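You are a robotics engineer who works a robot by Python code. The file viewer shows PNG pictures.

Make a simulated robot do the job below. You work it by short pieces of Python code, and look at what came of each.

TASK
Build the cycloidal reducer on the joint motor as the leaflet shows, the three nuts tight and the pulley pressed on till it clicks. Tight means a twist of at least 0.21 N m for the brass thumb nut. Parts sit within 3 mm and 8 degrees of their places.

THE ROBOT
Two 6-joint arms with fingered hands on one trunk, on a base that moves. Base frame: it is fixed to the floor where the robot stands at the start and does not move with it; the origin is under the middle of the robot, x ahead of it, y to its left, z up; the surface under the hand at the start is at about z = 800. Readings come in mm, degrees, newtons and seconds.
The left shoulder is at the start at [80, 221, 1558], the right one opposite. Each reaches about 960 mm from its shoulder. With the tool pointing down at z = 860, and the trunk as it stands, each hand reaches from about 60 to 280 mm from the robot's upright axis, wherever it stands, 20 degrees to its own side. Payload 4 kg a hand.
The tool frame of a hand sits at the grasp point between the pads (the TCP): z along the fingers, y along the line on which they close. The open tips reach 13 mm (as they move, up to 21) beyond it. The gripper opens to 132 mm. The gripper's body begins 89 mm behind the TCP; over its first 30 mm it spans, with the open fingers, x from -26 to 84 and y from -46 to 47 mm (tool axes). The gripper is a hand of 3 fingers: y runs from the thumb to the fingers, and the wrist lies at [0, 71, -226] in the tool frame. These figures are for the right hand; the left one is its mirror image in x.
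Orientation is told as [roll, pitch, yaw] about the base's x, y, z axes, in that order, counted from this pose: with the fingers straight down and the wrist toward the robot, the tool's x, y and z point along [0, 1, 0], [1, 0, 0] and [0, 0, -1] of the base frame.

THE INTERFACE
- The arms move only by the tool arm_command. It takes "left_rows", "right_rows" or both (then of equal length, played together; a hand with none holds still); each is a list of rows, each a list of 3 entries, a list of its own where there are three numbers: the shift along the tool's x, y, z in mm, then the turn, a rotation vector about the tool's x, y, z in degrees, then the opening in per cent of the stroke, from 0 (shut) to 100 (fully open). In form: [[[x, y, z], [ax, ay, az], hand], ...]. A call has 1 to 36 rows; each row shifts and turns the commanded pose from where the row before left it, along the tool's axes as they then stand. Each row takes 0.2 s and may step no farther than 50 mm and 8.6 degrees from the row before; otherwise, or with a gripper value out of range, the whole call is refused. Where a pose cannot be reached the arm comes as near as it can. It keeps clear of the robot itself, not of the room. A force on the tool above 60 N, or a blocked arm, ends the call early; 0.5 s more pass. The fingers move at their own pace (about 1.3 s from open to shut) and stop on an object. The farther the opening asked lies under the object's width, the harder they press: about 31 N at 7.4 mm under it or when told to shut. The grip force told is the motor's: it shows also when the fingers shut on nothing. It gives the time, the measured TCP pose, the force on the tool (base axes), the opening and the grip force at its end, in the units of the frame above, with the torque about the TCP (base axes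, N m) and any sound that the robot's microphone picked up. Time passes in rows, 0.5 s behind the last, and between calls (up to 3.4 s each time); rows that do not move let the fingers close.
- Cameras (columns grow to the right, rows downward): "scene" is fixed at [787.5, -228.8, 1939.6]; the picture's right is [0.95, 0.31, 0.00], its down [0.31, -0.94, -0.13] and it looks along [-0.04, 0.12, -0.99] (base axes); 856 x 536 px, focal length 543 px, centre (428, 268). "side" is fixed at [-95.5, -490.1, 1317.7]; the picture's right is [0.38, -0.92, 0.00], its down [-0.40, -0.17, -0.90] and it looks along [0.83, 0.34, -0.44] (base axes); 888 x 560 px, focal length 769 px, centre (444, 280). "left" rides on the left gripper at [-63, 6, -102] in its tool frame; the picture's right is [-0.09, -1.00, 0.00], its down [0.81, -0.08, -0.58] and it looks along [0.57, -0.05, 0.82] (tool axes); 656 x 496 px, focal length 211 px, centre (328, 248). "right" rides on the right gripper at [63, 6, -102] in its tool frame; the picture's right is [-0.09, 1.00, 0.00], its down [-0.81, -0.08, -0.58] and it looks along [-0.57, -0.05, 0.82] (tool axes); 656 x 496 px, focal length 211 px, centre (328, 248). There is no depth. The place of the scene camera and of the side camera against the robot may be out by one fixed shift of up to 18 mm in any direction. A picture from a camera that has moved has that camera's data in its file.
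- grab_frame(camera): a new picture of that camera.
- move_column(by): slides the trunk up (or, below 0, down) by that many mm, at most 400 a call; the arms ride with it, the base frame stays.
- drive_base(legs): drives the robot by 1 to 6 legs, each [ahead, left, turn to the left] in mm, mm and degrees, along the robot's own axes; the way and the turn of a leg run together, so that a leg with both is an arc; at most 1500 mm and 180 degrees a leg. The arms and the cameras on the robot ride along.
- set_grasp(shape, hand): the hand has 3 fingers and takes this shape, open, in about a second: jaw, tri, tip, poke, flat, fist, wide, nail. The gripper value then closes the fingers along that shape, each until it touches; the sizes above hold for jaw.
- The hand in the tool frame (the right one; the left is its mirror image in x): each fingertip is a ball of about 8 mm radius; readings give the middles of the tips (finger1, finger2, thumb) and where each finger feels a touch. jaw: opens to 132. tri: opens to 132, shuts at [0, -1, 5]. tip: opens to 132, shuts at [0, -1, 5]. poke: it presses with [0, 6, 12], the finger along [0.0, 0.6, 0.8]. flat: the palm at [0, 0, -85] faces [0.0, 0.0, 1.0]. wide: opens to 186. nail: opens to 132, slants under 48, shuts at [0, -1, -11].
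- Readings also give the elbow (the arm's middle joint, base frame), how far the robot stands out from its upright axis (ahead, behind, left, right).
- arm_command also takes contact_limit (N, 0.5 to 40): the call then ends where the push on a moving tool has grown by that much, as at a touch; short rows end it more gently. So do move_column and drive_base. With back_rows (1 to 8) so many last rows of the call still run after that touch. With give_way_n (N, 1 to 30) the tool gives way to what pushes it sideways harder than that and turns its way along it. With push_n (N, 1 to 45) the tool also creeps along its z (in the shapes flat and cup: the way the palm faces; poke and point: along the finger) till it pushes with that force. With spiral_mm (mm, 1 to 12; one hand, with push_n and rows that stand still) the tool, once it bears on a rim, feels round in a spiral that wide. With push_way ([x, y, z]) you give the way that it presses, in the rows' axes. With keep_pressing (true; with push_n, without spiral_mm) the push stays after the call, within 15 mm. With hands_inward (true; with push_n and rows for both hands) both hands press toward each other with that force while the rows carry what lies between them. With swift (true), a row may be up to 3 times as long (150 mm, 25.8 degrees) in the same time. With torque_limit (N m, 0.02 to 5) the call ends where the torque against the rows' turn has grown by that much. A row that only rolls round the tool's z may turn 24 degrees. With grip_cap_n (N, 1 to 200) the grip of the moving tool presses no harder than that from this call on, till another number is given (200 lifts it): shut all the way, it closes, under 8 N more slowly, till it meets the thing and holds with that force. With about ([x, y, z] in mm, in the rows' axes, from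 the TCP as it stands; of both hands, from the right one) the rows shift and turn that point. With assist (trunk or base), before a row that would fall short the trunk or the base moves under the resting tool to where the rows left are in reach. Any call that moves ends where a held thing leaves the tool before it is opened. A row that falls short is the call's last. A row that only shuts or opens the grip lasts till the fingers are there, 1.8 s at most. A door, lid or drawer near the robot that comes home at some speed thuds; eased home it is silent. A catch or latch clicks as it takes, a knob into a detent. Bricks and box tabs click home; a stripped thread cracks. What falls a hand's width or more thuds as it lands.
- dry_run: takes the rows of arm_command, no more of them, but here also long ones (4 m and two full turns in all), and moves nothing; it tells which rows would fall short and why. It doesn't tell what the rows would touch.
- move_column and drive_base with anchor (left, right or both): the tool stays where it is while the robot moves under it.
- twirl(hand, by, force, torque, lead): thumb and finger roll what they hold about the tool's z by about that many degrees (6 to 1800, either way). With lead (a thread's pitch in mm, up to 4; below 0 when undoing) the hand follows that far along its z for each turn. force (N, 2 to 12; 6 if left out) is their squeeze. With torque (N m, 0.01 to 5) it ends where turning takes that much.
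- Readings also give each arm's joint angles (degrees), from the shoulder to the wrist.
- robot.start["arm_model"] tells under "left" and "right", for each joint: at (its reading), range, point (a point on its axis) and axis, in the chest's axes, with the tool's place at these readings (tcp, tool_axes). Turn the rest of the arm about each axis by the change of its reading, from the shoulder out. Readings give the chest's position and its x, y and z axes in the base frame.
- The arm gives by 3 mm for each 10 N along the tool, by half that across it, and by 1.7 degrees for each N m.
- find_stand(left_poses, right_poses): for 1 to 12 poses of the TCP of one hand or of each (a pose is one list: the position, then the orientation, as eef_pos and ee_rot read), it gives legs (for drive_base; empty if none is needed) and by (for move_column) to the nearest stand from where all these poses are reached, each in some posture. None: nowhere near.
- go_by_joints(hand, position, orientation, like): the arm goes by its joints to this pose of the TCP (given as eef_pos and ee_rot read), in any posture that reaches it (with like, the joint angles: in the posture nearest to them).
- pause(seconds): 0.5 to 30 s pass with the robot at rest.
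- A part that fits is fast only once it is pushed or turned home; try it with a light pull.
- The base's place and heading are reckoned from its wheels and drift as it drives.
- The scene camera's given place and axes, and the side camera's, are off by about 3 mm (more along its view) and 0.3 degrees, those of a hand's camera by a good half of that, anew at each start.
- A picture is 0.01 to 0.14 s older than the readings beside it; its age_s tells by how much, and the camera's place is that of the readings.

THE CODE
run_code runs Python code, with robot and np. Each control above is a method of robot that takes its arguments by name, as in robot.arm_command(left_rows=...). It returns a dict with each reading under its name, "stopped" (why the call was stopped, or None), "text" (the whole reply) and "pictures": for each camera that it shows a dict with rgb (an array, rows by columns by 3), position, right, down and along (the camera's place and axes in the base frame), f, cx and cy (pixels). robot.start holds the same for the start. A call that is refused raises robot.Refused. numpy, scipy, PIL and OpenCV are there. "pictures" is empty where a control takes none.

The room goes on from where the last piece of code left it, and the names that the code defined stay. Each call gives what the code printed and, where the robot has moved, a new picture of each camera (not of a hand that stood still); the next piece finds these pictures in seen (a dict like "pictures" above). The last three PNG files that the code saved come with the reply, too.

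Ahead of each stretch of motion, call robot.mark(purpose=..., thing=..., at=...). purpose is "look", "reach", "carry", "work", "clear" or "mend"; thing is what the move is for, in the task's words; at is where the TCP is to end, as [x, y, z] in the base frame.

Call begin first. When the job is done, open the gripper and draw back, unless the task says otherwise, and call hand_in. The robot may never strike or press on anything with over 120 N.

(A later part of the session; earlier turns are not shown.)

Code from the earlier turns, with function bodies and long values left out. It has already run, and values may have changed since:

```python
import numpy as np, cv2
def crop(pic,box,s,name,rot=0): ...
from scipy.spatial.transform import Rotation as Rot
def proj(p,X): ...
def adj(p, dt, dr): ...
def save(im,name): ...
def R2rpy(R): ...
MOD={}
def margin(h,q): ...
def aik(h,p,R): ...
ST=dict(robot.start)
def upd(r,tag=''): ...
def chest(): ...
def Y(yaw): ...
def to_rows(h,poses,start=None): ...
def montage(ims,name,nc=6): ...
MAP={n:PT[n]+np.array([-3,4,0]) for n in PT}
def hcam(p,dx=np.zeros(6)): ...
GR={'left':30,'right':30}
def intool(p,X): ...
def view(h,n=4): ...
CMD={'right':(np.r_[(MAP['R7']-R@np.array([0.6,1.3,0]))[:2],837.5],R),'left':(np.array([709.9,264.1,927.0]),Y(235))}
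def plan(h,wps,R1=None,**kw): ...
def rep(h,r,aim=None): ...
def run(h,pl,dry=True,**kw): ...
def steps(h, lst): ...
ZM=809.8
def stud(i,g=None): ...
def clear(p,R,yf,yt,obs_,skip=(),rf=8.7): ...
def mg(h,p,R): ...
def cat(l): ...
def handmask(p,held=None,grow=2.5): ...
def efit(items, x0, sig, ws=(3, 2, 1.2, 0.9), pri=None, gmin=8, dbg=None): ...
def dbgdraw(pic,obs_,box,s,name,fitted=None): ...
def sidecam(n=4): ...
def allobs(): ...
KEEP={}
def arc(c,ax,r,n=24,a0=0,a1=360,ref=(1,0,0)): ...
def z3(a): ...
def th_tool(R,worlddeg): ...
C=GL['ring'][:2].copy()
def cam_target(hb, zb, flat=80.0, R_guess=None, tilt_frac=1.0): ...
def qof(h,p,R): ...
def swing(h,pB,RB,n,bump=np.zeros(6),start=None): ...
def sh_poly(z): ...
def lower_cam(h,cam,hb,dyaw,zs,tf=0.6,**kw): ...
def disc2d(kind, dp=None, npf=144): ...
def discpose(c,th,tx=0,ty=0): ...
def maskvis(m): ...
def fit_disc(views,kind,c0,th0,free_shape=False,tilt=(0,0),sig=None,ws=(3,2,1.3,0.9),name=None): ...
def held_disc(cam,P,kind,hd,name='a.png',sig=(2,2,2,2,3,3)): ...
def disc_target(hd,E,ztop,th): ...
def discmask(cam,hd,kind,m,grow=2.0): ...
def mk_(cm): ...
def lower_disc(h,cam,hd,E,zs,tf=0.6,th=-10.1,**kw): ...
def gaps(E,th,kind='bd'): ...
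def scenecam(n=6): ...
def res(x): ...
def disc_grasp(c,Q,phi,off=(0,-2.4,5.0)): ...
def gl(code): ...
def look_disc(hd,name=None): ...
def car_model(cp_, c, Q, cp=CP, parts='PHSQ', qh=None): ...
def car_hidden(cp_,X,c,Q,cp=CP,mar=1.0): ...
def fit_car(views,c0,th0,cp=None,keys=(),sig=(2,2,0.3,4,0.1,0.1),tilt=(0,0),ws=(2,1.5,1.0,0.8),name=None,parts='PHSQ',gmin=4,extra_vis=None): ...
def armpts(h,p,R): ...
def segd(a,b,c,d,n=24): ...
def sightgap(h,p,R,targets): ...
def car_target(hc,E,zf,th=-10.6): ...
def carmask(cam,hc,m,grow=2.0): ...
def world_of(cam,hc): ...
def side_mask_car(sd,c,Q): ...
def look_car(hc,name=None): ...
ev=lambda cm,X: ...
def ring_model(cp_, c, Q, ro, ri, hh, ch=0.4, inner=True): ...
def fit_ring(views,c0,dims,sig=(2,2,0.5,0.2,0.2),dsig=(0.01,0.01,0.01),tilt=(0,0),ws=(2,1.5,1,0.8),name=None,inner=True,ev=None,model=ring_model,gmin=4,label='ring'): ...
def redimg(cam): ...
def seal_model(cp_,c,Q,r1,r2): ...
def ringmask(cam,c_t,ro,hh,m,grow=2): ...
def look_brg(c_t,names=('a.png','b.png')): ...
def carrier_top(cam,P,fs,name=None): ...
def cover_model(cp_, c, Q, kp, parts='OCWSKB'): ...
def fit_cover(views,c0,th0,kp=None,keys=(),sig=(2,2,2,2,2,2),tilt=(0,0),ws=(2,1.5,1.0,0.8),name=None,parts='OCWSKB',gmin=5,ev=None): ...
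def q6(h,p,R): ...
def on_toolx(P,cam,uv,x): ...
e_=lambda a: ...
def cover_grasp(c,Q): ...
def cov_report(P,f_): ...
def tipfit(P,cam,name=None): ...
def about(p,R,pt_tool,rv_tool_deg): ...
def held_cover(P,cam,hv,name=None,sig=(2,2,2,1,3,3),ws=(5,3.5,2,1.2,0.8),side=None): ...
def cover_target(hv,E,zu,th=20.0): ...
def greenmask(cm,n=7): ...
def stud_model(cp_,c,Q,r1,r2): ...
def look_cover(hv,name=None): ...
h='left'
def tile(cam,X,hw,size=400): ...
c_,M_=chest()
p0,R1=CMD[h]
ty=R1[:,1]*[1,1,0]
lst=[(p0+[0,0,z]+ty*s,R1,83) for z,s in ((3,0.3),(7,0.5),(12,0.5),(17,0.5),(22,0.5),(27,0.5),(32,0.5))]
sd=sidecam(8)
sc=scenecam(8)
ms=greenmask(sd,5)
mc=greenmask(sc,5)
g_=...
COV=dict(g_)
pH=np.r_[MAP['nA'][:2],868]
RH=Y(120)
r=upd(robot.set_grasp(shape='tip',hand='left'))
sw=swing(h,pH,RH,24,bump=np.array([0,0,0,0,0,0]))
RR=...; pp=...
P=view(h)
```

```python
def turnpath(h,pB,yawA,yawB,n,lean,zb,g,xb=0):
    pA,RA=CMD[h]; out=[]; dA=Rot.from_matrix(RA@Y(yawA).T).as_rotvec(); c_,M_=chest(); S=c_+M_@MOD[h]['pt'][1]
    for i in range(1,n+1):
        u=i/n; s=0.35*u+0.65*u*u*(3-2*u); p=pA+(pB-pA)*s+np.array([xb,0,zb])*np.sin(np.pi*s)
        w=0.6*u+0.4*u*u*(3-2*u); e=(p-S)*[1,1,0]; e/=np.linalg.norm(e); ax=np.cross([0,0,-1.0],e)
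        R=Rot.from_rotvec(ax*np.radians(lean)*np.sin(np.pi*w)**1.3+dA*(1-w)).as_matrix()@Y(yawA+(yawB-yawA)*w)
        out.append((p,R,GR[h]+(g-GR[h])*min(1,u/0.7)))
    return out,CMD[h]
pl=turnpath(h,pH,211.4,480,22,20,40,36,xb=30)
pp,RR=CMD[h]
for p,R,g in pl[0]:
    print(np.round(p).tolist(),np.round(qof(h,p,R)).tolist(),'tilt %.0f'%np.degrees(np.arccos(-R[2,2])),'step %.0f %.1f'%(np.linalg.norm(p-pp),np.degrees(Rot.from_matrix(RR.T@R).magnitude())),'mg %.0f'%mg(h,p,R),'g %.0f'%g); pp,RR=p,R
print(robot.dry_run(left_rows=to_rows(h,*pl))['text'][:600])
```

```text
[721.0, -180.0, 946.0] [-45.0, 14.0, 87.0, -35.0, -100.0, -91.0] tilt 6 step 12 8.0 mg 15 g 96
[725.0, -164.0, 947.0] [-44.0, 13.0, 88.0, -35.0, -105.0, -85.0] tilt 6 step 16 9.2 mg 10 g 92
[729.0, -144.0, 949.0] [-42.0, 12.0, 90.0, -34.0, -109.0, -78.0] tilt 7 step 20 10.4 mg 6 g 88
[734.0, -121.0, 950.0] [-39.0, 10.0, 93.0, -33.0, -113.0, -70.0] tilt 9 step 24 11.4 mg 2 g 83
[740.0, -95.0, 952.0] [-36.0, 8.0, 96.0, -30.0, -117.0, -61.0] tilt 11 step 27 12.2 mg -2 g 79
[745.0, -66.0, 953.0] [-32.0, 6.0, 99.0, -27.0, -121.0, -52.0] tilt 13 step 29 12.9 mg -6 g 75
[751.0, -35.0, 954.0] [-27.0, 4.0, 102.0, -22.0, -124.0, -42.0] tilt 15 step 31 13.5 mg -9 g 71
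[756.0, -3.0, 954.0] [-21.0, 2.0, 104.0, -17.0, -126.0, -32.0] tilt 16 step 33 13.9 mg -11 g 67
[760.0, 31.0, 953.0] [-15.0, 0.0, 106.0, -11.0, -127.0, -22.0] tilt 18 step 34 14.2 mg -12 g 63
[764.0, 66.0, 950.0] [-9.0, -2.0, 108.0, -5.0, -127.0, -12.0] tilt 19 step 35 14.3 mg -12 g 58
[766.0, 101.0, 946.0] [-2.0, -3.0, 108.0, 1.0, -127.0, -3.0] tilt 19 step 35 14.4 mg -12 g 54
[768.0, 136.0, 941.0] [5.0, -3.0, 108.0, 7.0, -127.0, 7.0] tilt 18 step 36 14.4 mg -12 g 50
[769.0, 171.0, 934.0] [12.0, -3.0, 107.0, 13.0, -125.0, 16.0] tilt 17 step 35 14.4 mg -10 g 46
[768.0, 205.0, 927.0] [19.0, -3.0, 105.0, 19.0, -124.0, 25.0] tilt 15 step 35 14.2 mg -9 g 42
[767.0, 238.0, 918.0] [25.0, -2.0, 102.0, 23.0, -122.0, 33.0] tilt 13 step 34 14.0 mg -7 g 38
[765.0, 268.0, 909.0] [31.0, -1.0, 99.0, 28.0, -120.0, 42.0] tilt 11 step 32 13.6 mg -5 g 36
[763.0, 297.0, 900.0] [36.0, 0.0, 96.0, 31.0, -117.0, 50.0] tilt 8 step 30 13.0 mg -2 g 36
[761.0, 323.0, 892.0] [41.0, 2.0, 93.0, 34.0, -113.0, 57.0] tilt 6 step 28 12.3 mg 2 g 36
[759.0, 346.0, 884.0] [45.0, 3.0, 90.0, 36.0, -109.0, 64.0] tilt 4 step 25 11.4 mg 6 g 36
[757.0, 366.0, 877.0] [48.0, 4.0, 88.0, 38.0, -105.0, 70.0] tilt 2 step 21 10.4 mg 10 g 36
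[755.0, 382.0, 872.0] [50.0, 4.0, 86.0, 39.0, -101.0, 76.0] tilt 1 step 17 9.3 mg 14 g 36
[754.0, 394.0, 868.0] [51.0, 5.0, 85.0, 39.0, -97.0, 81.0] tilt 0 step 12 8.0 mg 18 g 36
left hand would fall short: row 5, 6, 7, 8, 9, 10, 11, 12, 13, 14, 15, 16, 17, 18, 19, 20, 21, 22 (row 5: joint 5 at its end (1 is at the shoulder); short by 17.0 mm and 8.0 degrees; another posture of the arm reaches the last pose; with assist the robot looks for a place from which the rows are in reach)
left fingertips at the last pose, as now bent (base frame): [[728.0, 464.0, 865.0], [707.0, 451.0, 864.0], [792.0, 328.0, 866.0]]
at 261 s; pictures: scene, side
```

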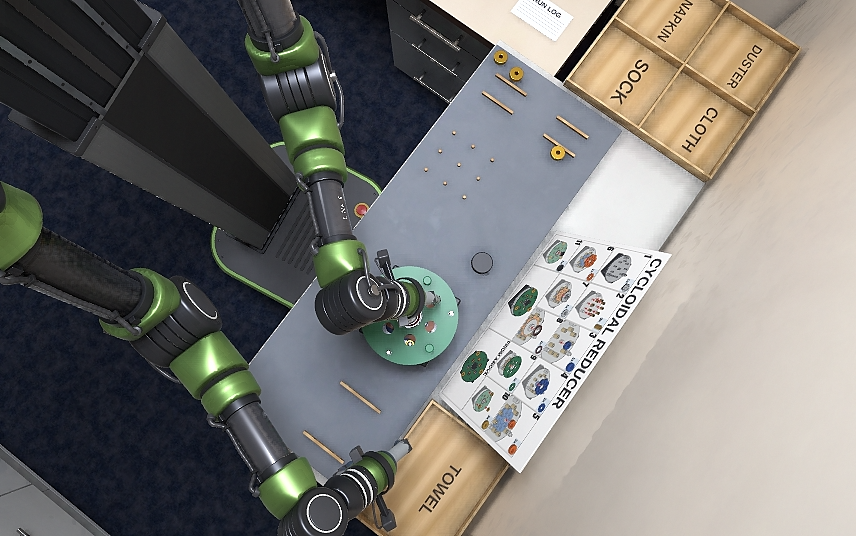

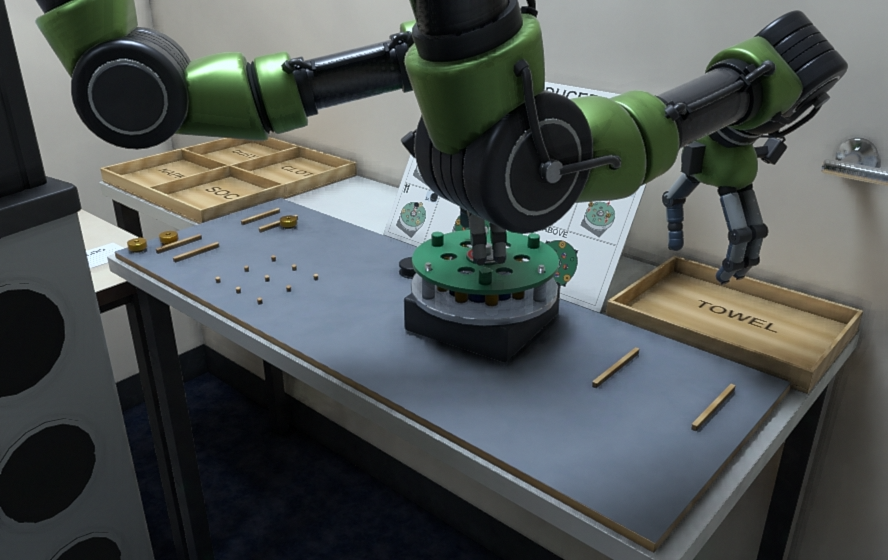

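```python
covobs=[(COV['c'][:2],92,ZM,905,'cover'),(np.array(C[:2]),24,ZM,910,'brg'),(np.array(C[:2]),9,ZM,923,'shaft')]+[((COV['c']+72*e_(80+120*k))[:2],8,ZM,920,'knob') for k in range(3)]+[(stud(i)[:2],4,ZM,913,'stud%d'%i) for i in range(3)]
def turnpath(h,pB,yawA,yawB,n,lean,zb,g,xb=0,pw=1.0):
    pA,RA=CMD[h]; out=[]; dA=Rot.from_matrix(RA@Y(yawA).T).as_rotvec(); c_,M_=chest(); S=c_+M_@MOD[h]['pt'][1]
    for i in range(1,n+1):
        u=i/n; s=0.35*u+0.65*u*u*(3-2*u); p=pA+(pB-pA)*s+np.array([xb*np.sin(np.pi*s),0,zb*np.sin(np.pi*u**0.8)])
        w=0.3*u+0.7*u*u*(3-2*u); e=(p-S)*[1,1,0]; e/=np.linalg.norm(e); ax=np.cross([0,0,-1.0],e)
        R=Rot.from_rotvec(ax*np.radians(lean)*np.sin(np.pi*w)**pw+dA*(1-w)).as_matrix()@Y(yawA+(yawB-yawA)*w)
        out.append((p,R,GR[h]+(g-GR[h])*min(1,u/0.5)))
    return out,CMD[h]
pl=turnpath(h,pH,211.4,480,23,36,32,36,xb=75,pw=1.2)
pp,RR=CMD[h]
for p,R,g in pl[0]:
    y=g*0.66+9
    print(np.round(p).tolist(),np.round(qof(h,p,R)).tolist(),'tilt %.0f'%np.degrees(np.arccos(-R[2,2])),'step %.0f %.1f'%(np.linalg.norm(p-pp),np.degrees(Rot.from_matrix(RR.T@R).magnitude())),'mg %.0f'%mg(h,p,R),'g %.0f'%g,clear(p,R,y,-y,allobs()+covobs,rf=12)); pp,RR=p,R
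print(robot.dry_run(left_rows=to_rows(h,*pl))['text'][:600])
```

```text
[724.0, -180.0, 951.0] [-45.0, 14.0, 88.0, -35.0, -99.0, -94.0] tilt 6 step 14 4.6 mg 16 g 94 (np.float64(17.299513290863477), 'knob')
[731.0, -165.0, 955.0] [-44.0, 13.0, 90.0, -35.0, -101.0, -90.0] tilt 7 step 17 6.7 mg 14 g 89 (np.float64(16.95957148656716), 'knob')
[739.0, -147.0, 957.0] [-41.0, 11.0, 93.0, -35.0, -104.0, -84.0] tilt 8 step 20 8.6 mg 11 g 83 (np.float64(24.74700303501622), 'knob')
[749.0, -125.0, 959.0] [-39.0, 9.0, 96.0, -35.0, -106.0, -77.0] tilt 11 step 24 10.3 mg 9 g 78 (np.float64(28.60079590963347), 'shaft')
[759.0, -101.0, 959.0] [-36.0, 7.0, 98.0, -33.0, -108.0, -69.0] tilt 15 step 27 11.8 mg 7 g 72 (np.float64(37.99892923392745), 'shaft')
[770.0, -74.0, 957.0] [-32.0, 4.0, 101.0, -31.0, -110.0, -59.0] tilt 19 step 29 13.0 mg 5 g 67 (np.float64(29.667306103702686), 'knob')
[781.0, -45.0, 956.0] [-27.0, 2.0, 104.0, -27.0, -111.0, -48.0] tilt 23 step 31 13.9 mg 4 g 61 (np.float64(37.42636921899799), 'knob')
[791.0, -14.0, 953.0] [-22.0, -1.0, 106.0, -22.0, -111.0, -38.0] tilt 27 step 32 14.5 mg 4 g 55 (np.float64(65.01282786960108), 'cover')
[799.0, 18.0, 949.0] [-17.0, -3.0, 107.0, -16.0, -110.0, -27.0] tilt 31 step 33 14.9 mg 5 g 50 (np.float64(96.93692970340616), 'cover')
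[806.0, 51.0, 945.0] [-10.0, -5.0, 108.0, -10.0, -109.0, -17.0] tilt 33 step 34 15.0 mg 6 g 44 (99, '')
[810.0, 84.0, 940.0] [-4.0, -6.0, 109.0, -3.0, -108.0, -8.0] tilt 35 step 34 15.1 mg 7 g 39 (99, '')
[812.0, 118.0, 935.0] [3.0, -7.0, 109.0, 4.0, -108.0, 0.0] tilt 34 step 34 15.1 mg 7 g 36 (99, '')
[812.0, 151.0, 929.0] [10.0, -7.0, 108.0, 11.0, -108.0, 9.0] tilt 33 step 34 15.1 mg 7 g 36 (99, '')
[809.0, 184.0, 923.0] [16.0, -6.0, 106.0, 17.0, -108.0, 18.0] tilt 30 step 34 15.1 mg 7 g 36 (99, '')
[804.0, 216.0, 917.0] [22.0, -5.0, 104.0, 23.0, -109.0, 27.0] tilt 27 step 33 15.0 mg 6 g 36 (99, '')
[798.0, 247.0, 910.0] [28.0, -4.0, 102.0, 28.0, -109.0, 37.0] tilt 22 step 32 14.6 mg 6 g 36 (99, '')
[791.0, 276.0, 903.0] [33.0, -2.0, 99.0, 32.0, -108.0, 46.0] tilt 18 step 31 14.0 mg 7 g 36 (np.float64(73.65812096871944), 'nB')
[784.0, 303.0, 897.0] [37.0, -1.0, 96.0, 35.0, -107.0, 55.0] tilt 13 step 29 13.1 mg 8 g 36 (np.float64(57.34432232607361), 'nB')
[776.0, 328.0, 890.0] [41.0, 1.0, 94.0, 37.0, -105.0, 63.0] tilt 9 step 26 11.9 mg 10 g 36 (np.float64(49.65940769158528), 'nB')
[769.0, 349.0, 884.0] [45.0, 2.0, 91.0, 38.0, -103.0, 70.0] tilt 6 step 24 10.4 mg 12 g 36 (np.float64(40.33516315325028), 'nA')
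[763.0, 368.0, 878.0] [48.0, 3.0, 89.0, 39.0, -101.0, 75.0] tilt 3 step 20 8.7 mg 14 g 36 (np.float64(34.512315855563884), 'nA')
[758.0, 383.0, 873.0] [50.0, 4.0, 87.0, 39.0, -99.0, 79.0] tilt 1 step 17 6.7 mg 16 g 36 (np.float64(30.465978535473866), 'nA')
[754.0, 394.0, 868.0] [51.0, 5.0, 85.0, 39.0, -97.0, 81.0] tilt 0 step 13 4.6 mg 18 g 36 (np.float64(27.522177942981706), 'nB')
every row is in reach
left fingertips at the last pose, as now bent (base frame): [[728.0, 464.0, 864.0], [707.0, 451.0, 863.0], [792.0, 328.0, 866.0]]
at 261 s; pictures: scene, side
```

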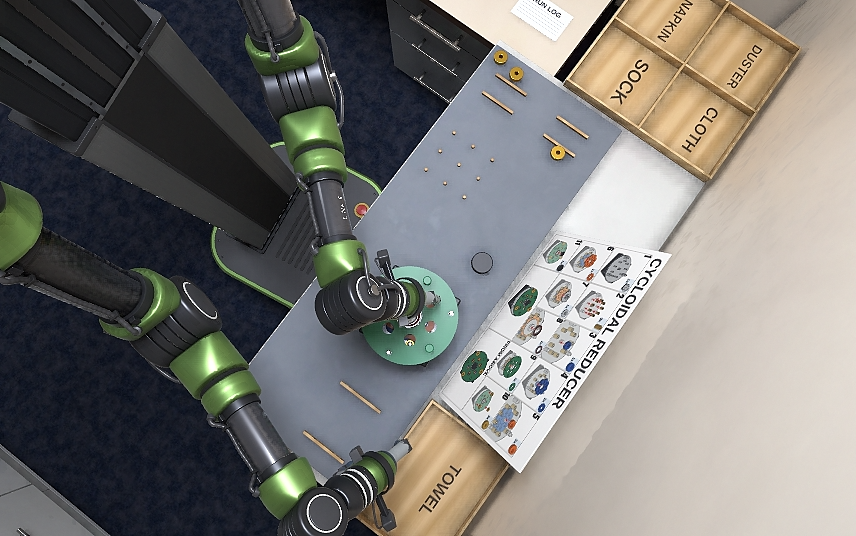

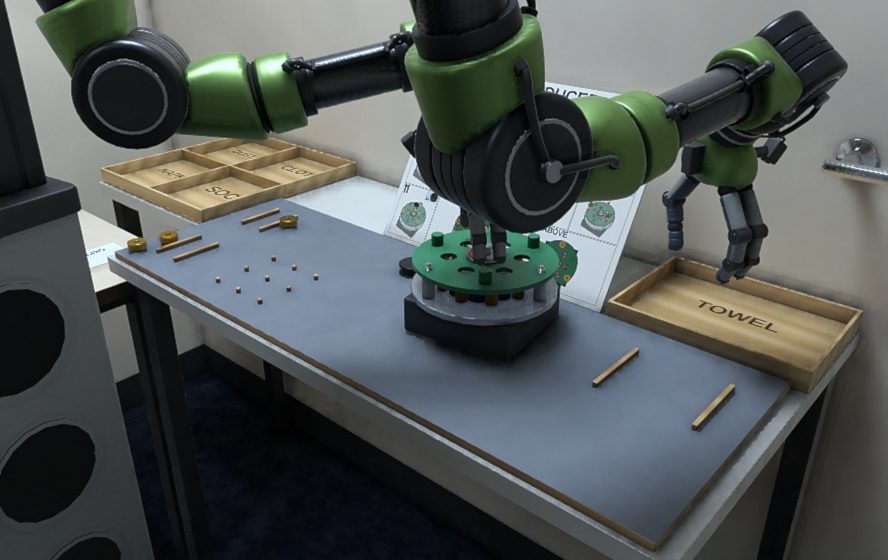

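```python
pH=np.r_[MAP['nA'][:2],860]
pl=turnpath(h,pH,211.4,480,24,37,32,34,xb=78,pw=1.2)
robot.mark(purpose='reach',thing='brass thumb nut',at=[float(MAP['nA'][0]),float(MAP['nA'][1]),828.0])
r=run(h,pl,swift=True,grip_cap_n=7)
P=view(h); KEEP['nA0']=P; crop(P,(200,100,460,360),4.5,'hand.png')
sd=sidecam(6); crop(sd,(70,160,230,290),7,'side.png')
```

```text
t 267.4 left meas [756.0, 394.8, 863.1] rpy [0.2, -0.1, 119.8] meas-aim [2.1, 1.1, 3.1] F [0.9, 0.4, 0.2] T [0.01, -0.02, -0.01] gap 45.0 grip 0.1 tips [[-12.4, 30.5, 4.9], [11.8, 29.6, 4.8], [-0.1, -32.3, 4.4]]
at 267 s; pictures: scene, left, side, hand.png, side.png
```

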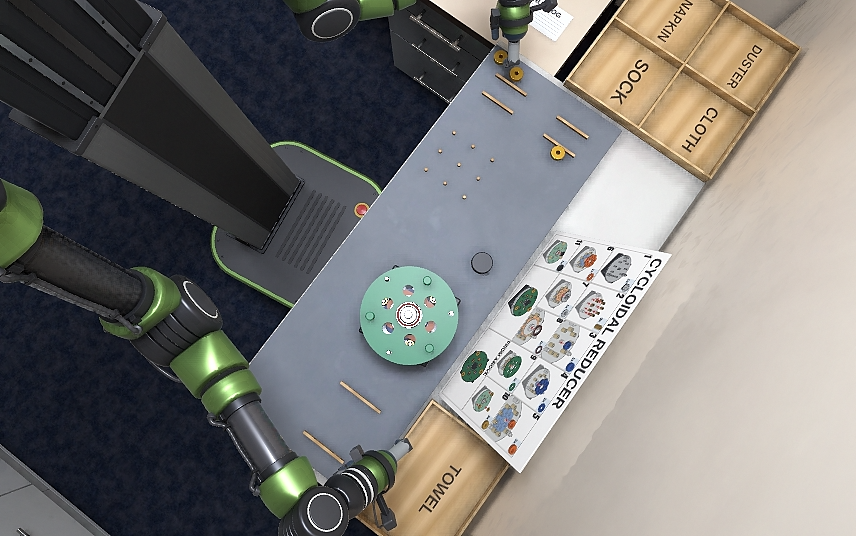

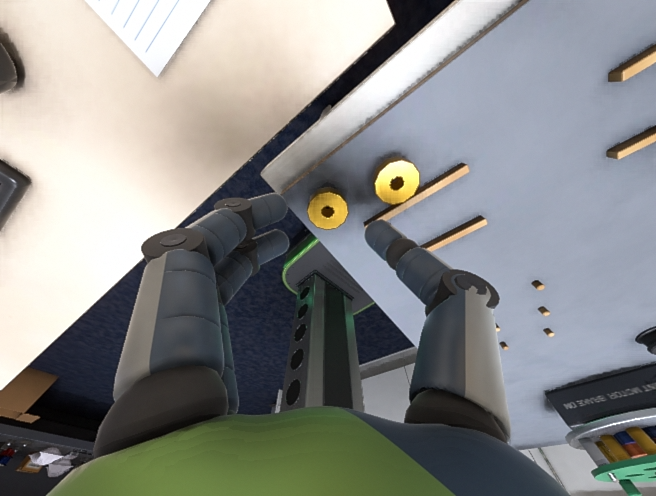

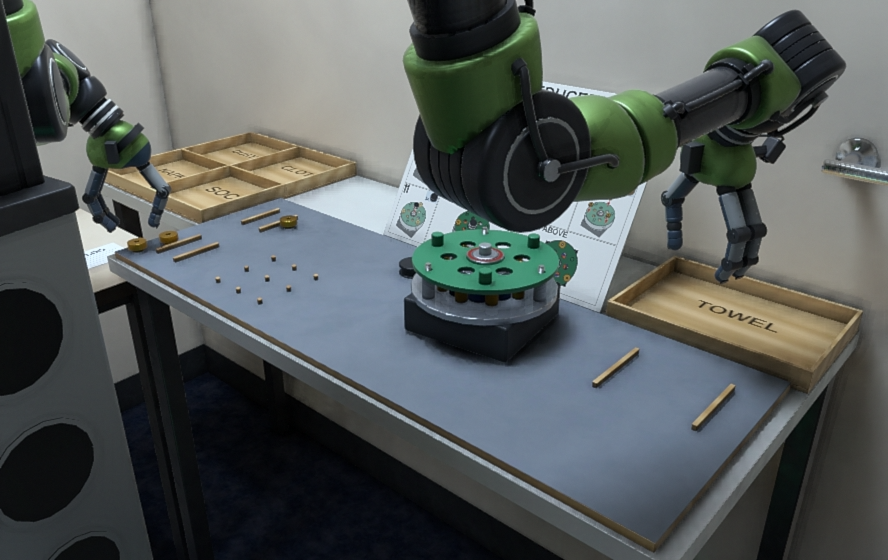

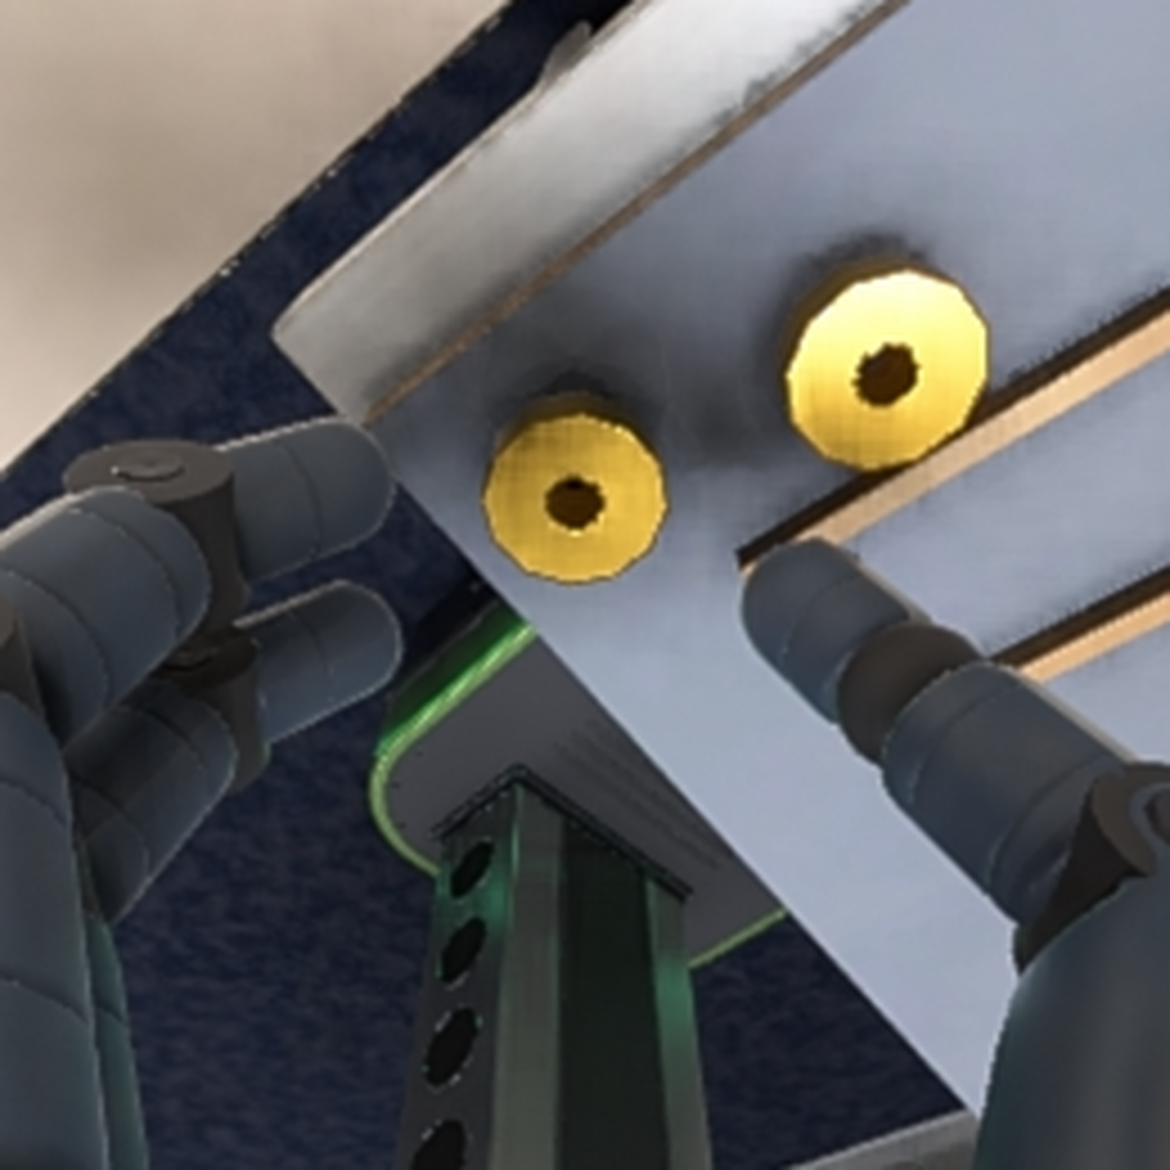

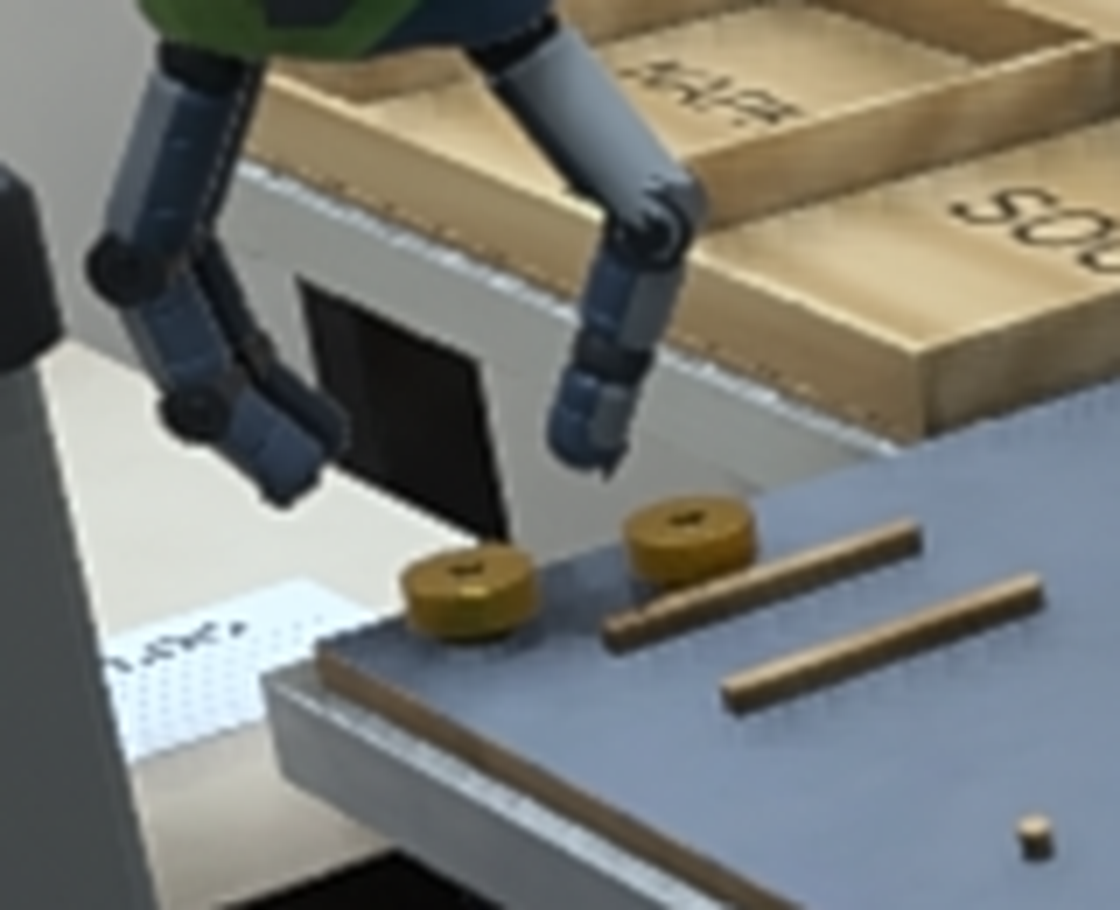

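```python
KEEP['side_cover2']=sidecam(10); KEEP['scene_cover2']=scenecam(10)
crop(KEEP['scene_cover2'],(350,255,470,375),9,'top.png')
crop(KEEP['side_cover2'],(400,210,575,330),7,'side.png')
```

```text
at 267 s; pictures: top.png, side.png
```

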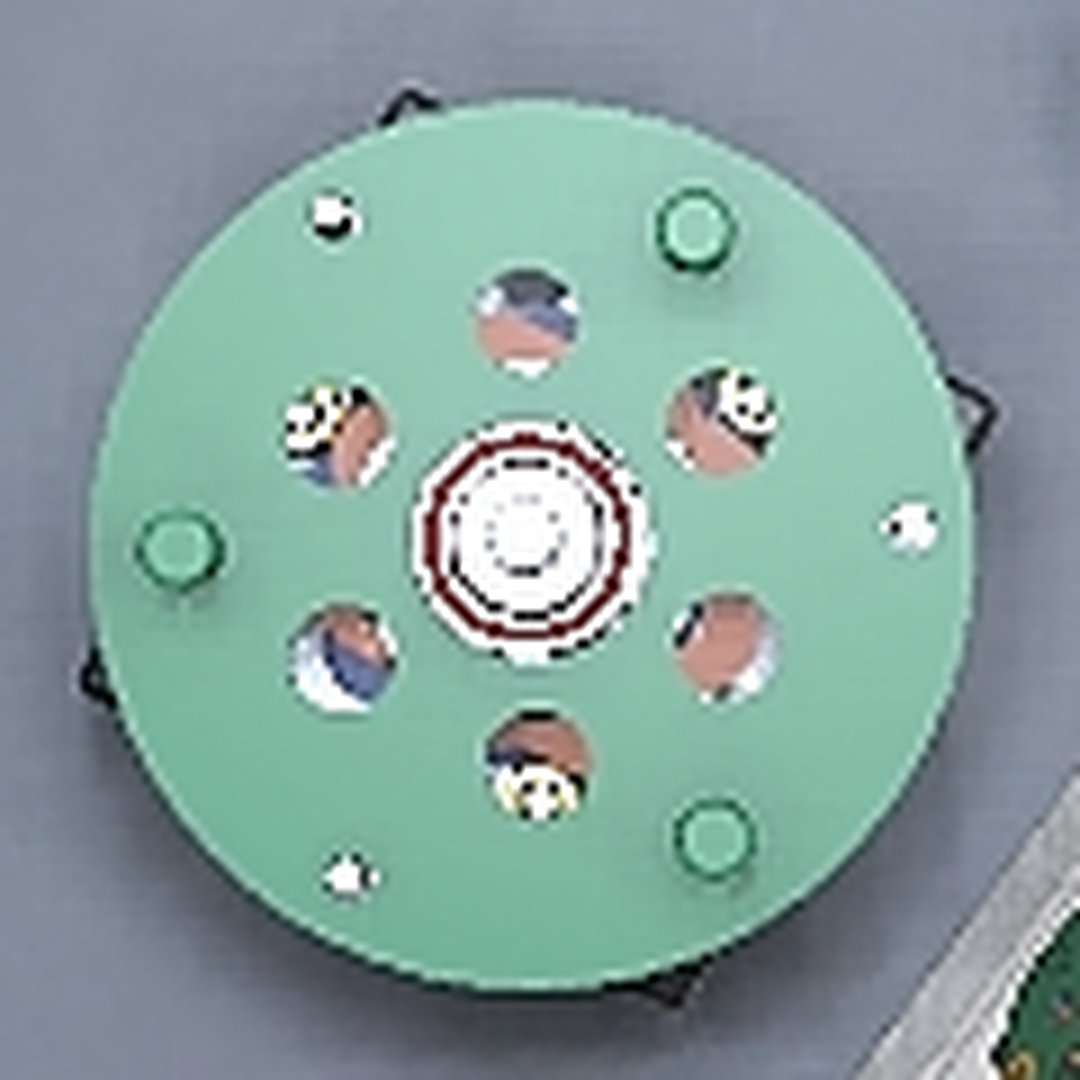

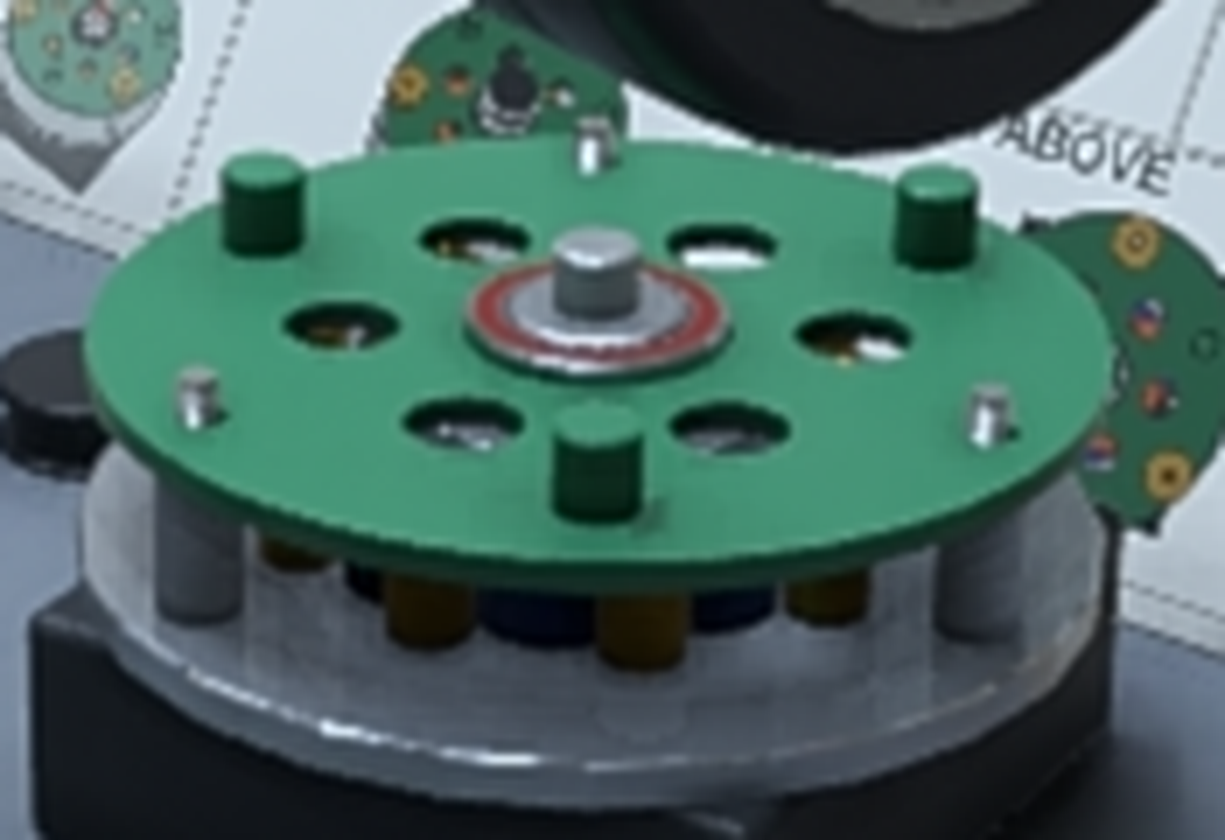

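```python
NP=dict(R=15.0,rh=4.1,H=12.0)
def nut_model(cp_,c,Q,R_,rh,H_,parts='TBH'):
    up=Q[:,2]; V=[c+Q@(R_*e_(30*k)) for k in range(13)]; X=[];T=[]
    facing=[(Q@e_(30*k+15))@(cp_-V[k])>0 for k in range(12)]
    for k in range(12):
        t=V[k+1]-V[k]; t/=np.linalg.norm(t)
        for s in (0.2,0.4,0.6,0.8):
            P_=V[k]+(V[k+1]-V[k])*s
            if 'T' in parts or not FAC[0][k]: X.append(P_-up*0.15); T.append(t)
            if FAC[0][k] and 'B' in parts: X.append(P_-up*H_); T.append(t)
        if FAC[0][k]!=FAC[0][k-1] and 'B' in parts:
            for s in (0.2,0.4,0.6,0.8): X.append(V[k]-up*H_*s); T.append(up)
    l=[(np.array(X),np.array(T))]
    if 'H' in parts: l.append(arc(c,up,rh,16))
    return cat(l)
FAC=[None]
def fit_nut(views,c0,th=None,tilt=(0,0),sig=(3,3,0.3,6,0.1,0.1),dsig=(0.01,0.01,0.01),ws=(3,2,1.2,0.8),name=None,parts='TBH',label='nut',quiet=False):
    if th is None:
        rs=[fit_nut(views,c0,t,tilt,sig,dsig,ws,None,parts,label,True) for t in (0,7.5,15,22.5)]; b=min(rs,key=lambda r:r['e']); c0=b['c']; th=b['th']; ws=ws[1:]
    nv=len(views); d0=np.array([NP['R'],NP['rh'],NP['H']]); c0=np.array(c0,float); Q0=discpose(c0,th,*tilt)[1]
    fac=[[(Q0@e_(30*k+15))@(v[0]['position']-c0-Q0@(15*e_(30*k)))>0 for k in range(12)] for v in views]
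    def geom(x):
        c,Q=discpose(c0+x[:3],th+x[3],tilt[0]+x[4],tilt[1]+x[5]); return c,Q,d0+x[6:9]
    def mkf(k):
        def f(x):
            c,Q,d=geom(x); cam=adj(views[k][0],x[9+3*k:12+3*k],np.zeros(3)); FAC[0]=fac[k]
            return (cam,*nut_model(cam['position'],c,Q,*d,parts=parts if len(views[k])<4 else views[k][3]))
        return f
    def mkv(k):
        def vis(cam,X,uv):
            m=views[k][1]; return np.ones(len(X),bool) if m is None else m[uv[:,1].astype(int),uv[:,0].astype(int)]==0
        return vis
    items=[(v[0],mkf(k),mkv(k)) for k,v in enumerate(views)]
    sg=list(sig)+list(dsig)+sum([[v[2]]*3 for v in views],[]); dbg=[]
    x,sx,e,n=efit(items,np.zeros(len(sg)),sg,ws=ws,dbg=dbg,gmin=4); c,Q,d=geom(x)
    if not quiet: print(label,'top',np.round(c,2).tolist(),'th %.1f'%(th+x[3]),'tilt',np.round(np.array(tilt)+x[4:6],2).tolist(),'sd',np.round(sx[:6],2).tolist(),'dims',np.round(d,2).tolist(),'cams',np.round(x[9:],1).tolist(),'rms %.2f n %d'%(e,n))
    if name:
        ims=[]
        for k,v in enumerate(views):
            cm,X,T=items[k][1](x); uv=proj(cm,X); u,w=((uv.min(0)+uv.max(0))/2).astype(int); hs=int((uv.max(0)-uv.min(0)).max()/2+8)
            ims.append(cv2.resize(dbgdraw(v[0],dbg[k],(u-hs,w-hs,u+hs,w+hs),300/hs,None,(cm,X,T)),(600,600)))
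        montage(ims,name,min(3,len(ims)))
    return dict(c=c,Q=Q,th=th+x[3],tl=np.array(tilt)+x[4:6],d=d,e=e)
cam=hcam(P); cam['tcp']=P['tcp']; sd=KEEP['side_cover2']
fB=fit_nut([(cam,None,1.0),(hcam(KEEP['b0']),None,1.0),(hcam(KEEP['b2']),None,1.0)],MAP['nB'],sig=(0.5,0.5,0.05,6,0.1,0.1),dsig=(0.5,0.5,1.5),name='nB.png',label='nB')
NP.update(R=fB['d'][0],rh=fB['d'][1],H=fB['d'][2])
fA=fit_nut([(cam,None,0.001)],MAP['nA'],sig=(3,3,2,6,0.1,0.1),name='nA.png',label='nA free z')
fA=fit_nut([(cam,None,0.001)],MAP['nA']+[0,0,1.2],sig=(3,3,0.01,6,0.1,0.1),label='nA')
fB=fit_nut([(cam,None,0.001)],MAP['nB'],sig=(3,3,2,6,0.1,0.1),label='nB free z')
print('in tool',intool(cam,fA['c']), cam['tcp'][0])
```

```text
nB top [796.84, 367.25, 826.1] th 4.3 tilt [0.02, -0.01] sd [0.39, 0.39, 0.05, 0.83, 0.09, 0.09] dims [14.84, 4.2, 13.72] cams [-0.8, 1.6, 0.8, -0.3, -0.1, -1.1, 0.9, -0.5, -0.7] rms 0.15 n 253
nA free z top [753.5, 391.0, 823.1] th 3.1 tilt [-0.01, 0.01] sd [0.2, 0.14, 0.51, 1.5, 0.1, 0.1] dims [14.84, 4.2, 13.72] cams [0.0, 0.0, 0.0] rms 0.18 n 91
nA top [755.1, 391.93, 827.32] th 7.3 tilt [0.0, -0.01] sd [0.08, 0.07, 0.01, 1.49, 0.1, 0.1] dims [14.84, 4.2, 13.72] cams [-0.0, 0.0, 0.0] rms 0.23 n 84
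nB free z top [797.68, 365.18, 824.37] th 4.4 tilt [-0.01, -0.0] sd [0.06, 0.2, 0.44, 1.48, 0.1, 0.1] dims [14.84, 4.2, 13.72] cams [-0.0, 0.0, 0.0] rms 0.16 n 88
in tool [ 2.037 -2.073 35.746] [755.96  394.765 863.067]
at 267 s; pictures: nB.png, nA.png
```

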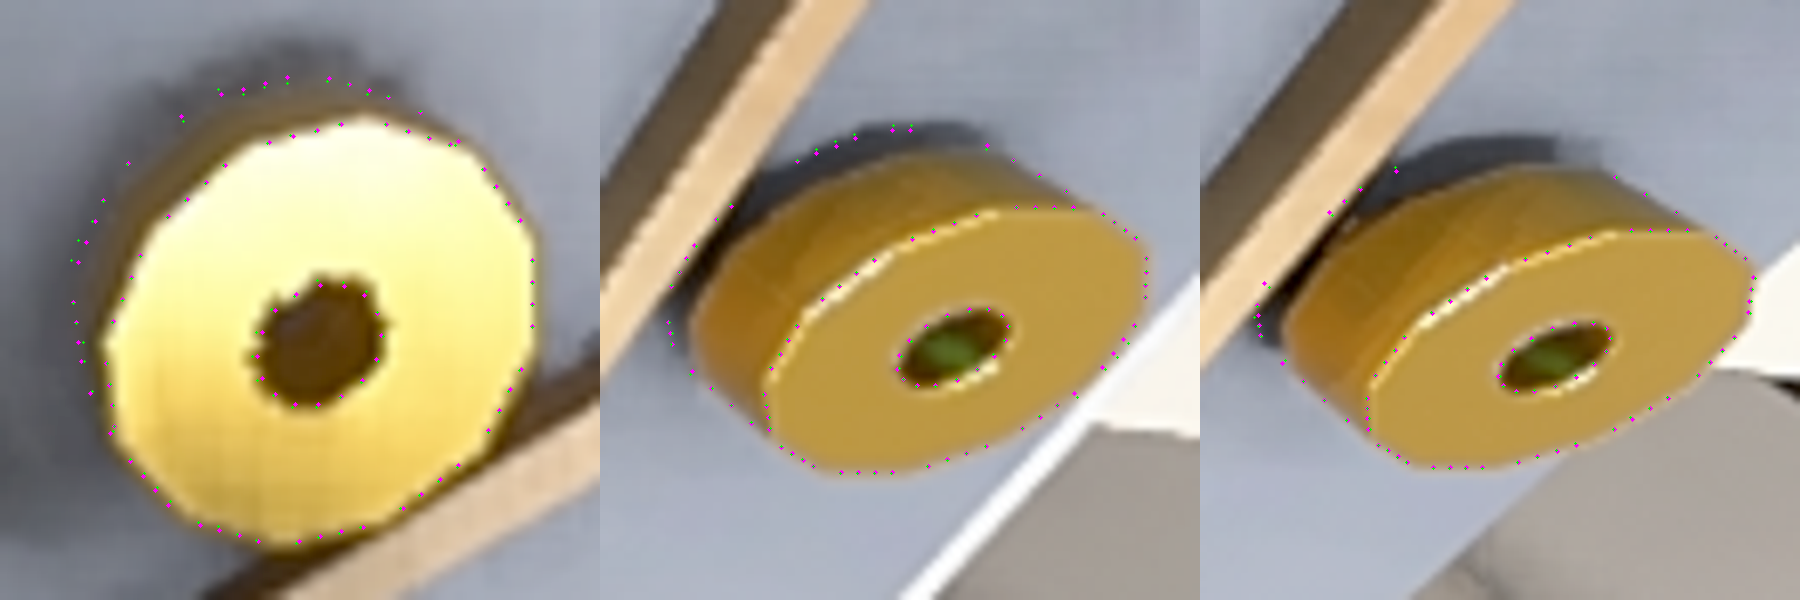

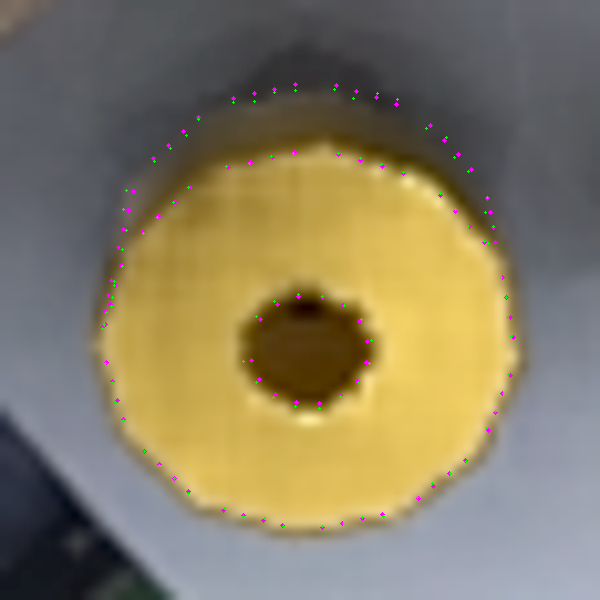

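```python
NP.update(R=14.85,rh=4.2,H=10.0)
fB=fit_nut([(cam,None,1.0,'TH'),(hcam(KEEP['b0']),None,1.0,'BH'),(hcam(KEEP['b2']),None,1.0,'BH')],MAP['nB'],4.3,sig=(0.5,0.5,0.05,6,0.1,0.1),dsig=(0.5,0.5,0.7),ws=(2,1.2,0.8,0.8),name='nB.png',label='nB')
fA=fit_nut([(cam,None,0.001)],MAP['nA']+[0,0,1.2],sig=(3,3,0.01,6,0.1,0.1),label='nA',parts='TH',name='nA.png')
print('in tool',intool(cam,fA['c']), cam['tcp'][0])
fs=fit_nut([(sd,None,0.001,'B'),(KEEP['scene_cover2'],None,0.001,'')],MAP['nA'],3,sig=(1,1,1,1,0.1,0.1),ws=(1.5,1,0.8),label='nA fixed cams')
t,R=cam['tcp']
def ballfit(cm,c0,ref,a=70,sig=(0.3,0.3,3),rr=8.0):
    def f(x):
        c=c0+x; v=c-cm['position']; dd=np.linalg.norm(v); v/=dd; return (cm,*arc(c,v,rr,20,-a,a,ref=ref))
    dbg=[]; x,sx,e,n=efit([(cm,f,None)],np.zeros(3),sig,ws=(2,1.5,1,0.8),dbg=dbg,gmin=4); u,v=proj(cm,c0).astype(int)
    return x,sx,dbgdraw(cm,dbg[0],(u-15,v-15,u+15,v+15),20,None,f(x))
off=fs['c']-fA['c']; print('true-read from nut',off)
tb=t+R@np.array([0,-31.8,4.2])+[off[0],off[1],0]
x,sx,im=ballfit(sd,tb,R@np.array([0,1,0.8]),50,sig=(0.5,0.5,3)); print(x,sx); save(im,'ball.png')
```

```text
nB top [796.83, 367.56, 826.1] th 4.1 tilt [-0.01, 0.02] sd [0.39, 0.39, 0.05, 0.88, 0.1, 0.1] dims [14.82, 4.21, 10.4] cams [-0.8, 1.8, 0.6, -0.5, 0.1, -1.0, 0.7, -0.3, -0.7] rms 0.14 n 206
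nA top [755.15, 392.15, 827.33] th 16.8 tilt [0.01, -0.01] sd [0.08, 0.08, 0.01, 2.37, 0.1, 0.1] dims [14.85, 4.2, 10.0] cams [-0.0, 0.0, 0.0] rms 0.24 n 63
in tool [ 1.892 -1.908 35.746] [755.96  394.765 863.067]
nA fixed cams top [754.11, 394.67, 824.73] th 2.9 tilt [0.0, -0.0] sd [0.28, 0.31, 0.22, 0.97, 0.1, 0.1] dims [14.85, 4.2, 10.0] cams [0.0, -0.0, 0.0, -0.0, -0.0, -0.0] rms 0.14 n 80
true-read from nut [-1.034  2.523 -2.593]
[ 0.086 -0.135 -3.399] [0.38  0.384 0.353]
at 267 s; pictures: nB.png, nA.png, ball.png
```

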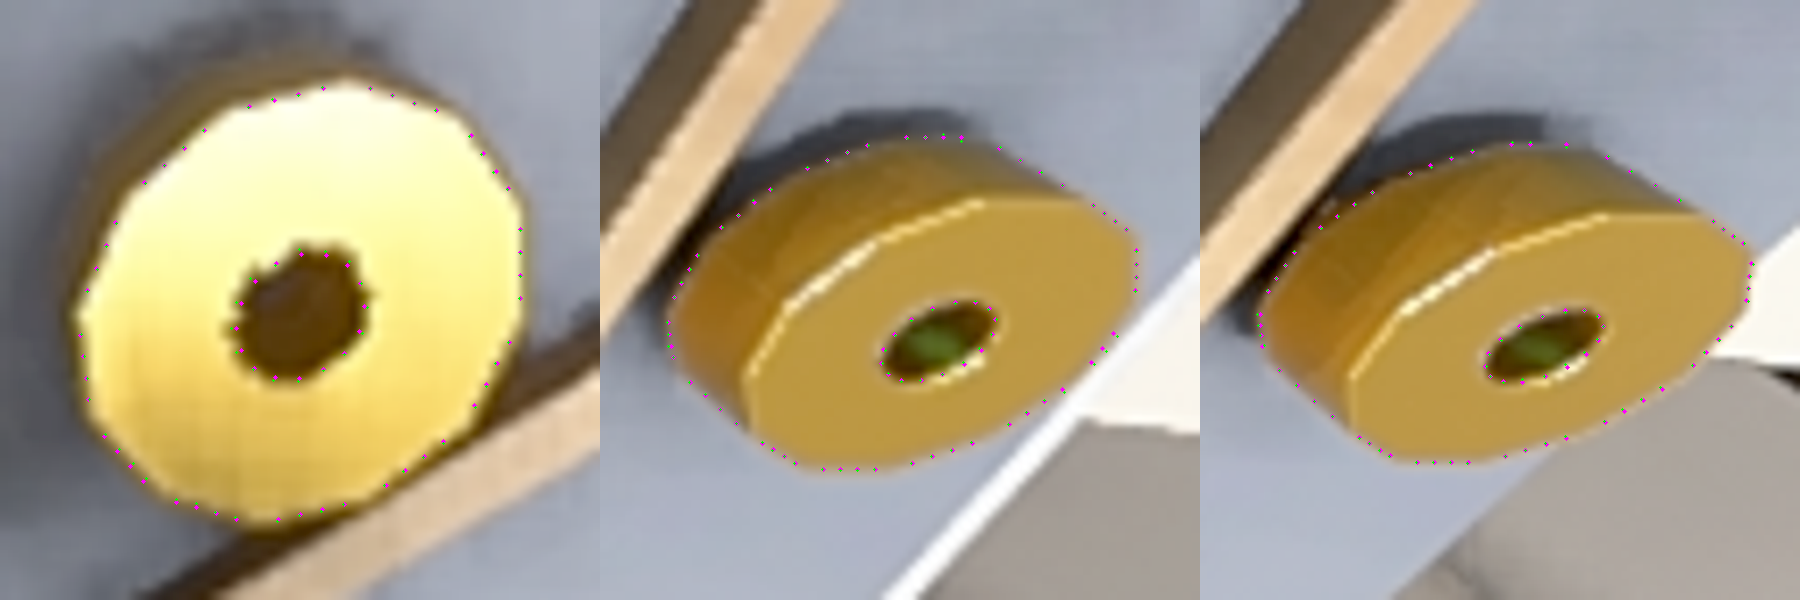

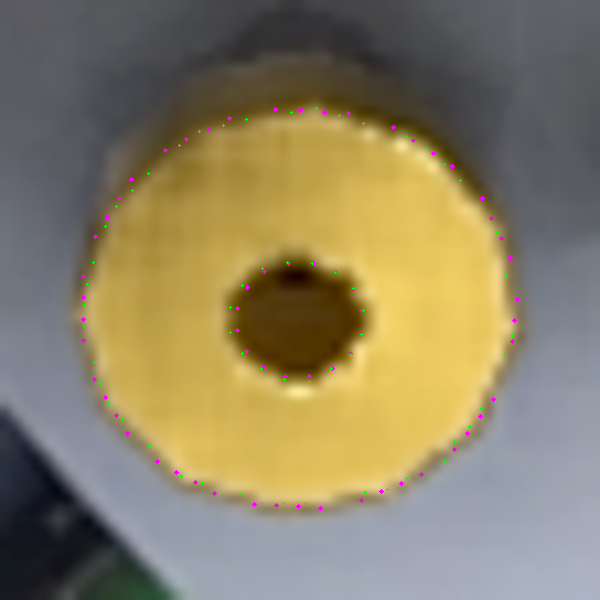

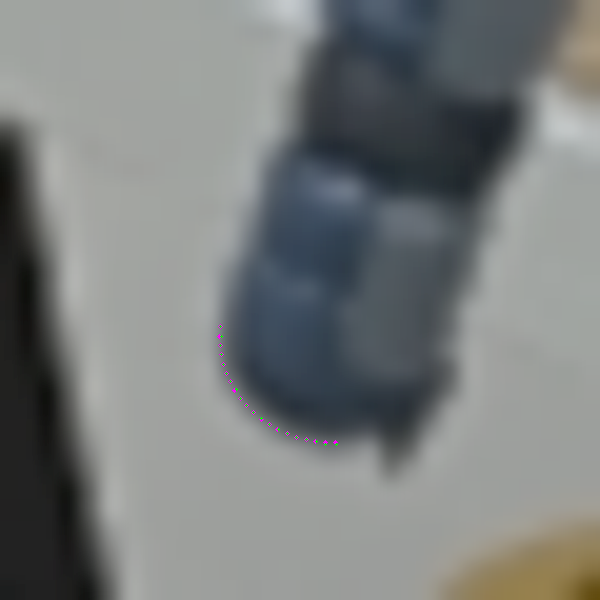

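```python
p0,R1=CMD[h]; t,R=cam['tcp']
d=R@np.array([1.7,-2.5,33.6]); p1=p0+d
print(p1)
robot.mark(purpose='reach',thing='brass thumb nut',at=[float(v) for v in p1])
pl=plan(h,[p0+d*[1,1,0.45],p1],g=28,fillet=10,n=6,g_win=(0,0.4))
r=run(h,pl)
P=view(h); KEEP['nA1']=P; cam1=hcam(P); cam1['tcp']=P['tcp']
f1=fit_nut([(cam1,handmask(P,None,1),0.001)],fA['c']+[0,0,0.4],3,sig=(3,3,0.01,6,0.1,0.1),label='nA',parts='TH',name='nA.png')
print('in tool',intool(cam1,f1['c']))
f2=fit_nut([(cam1,handmask(P,None,1),0.001)],f1['c'],f1['th'],sig=(3,3,3,6,0.1,0.1),label='nA',parts='TH')
print('in tool (by size)',intool(cam1,f2['c']))
crop(P,(230,140,430,340),5,'hand.png')
sd=sidecam(6); crop(sd,(90,190,200,280),10,'side.png')
```

```text
[753.553 390.608 826.403]
t 268.9 left meas [755.5, 391.1, 828.9] rpy [0.2, -0.1, 119.8] meas-aim [2.0, 0.5, 2.5] F [0.1, 0.8, -0.4] T [-0.01, 0.01, 0.06] gap 38.3 grip 0.1 tips [[-11.9, 27.1, 5.3], [11.4, 27.2, 4.5], [-0.2, -27.7, 3.9]] 
nA top [754.71, 393.16, 827.72] th 1.9 tilt [0.01, -0.0] sd [0.07, 0.07, 0.01, 1.65, 0.1, 0.1] dims [14.85, 4.2, 10.0] cams [0.0, -0.0, 0.0] rms 0.20 n 62
in tool [-0.291  2.193  1.223]
nA top [754.28, 392.9, 826.91] th 1.5 tilt [0.01, 0.01] sd [0.19, 0.13, 0.35, 1.55, 0.1, 0.1] dims [14.85, 4.2, 10.0] cams [0.0, 0.0, 0.0] rms 0.16 n 61
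in tool (by size) [0.212 2.178 2.042]
at 269 s; pictures: scene, left, side, nA.png, hand.png, side.png
```

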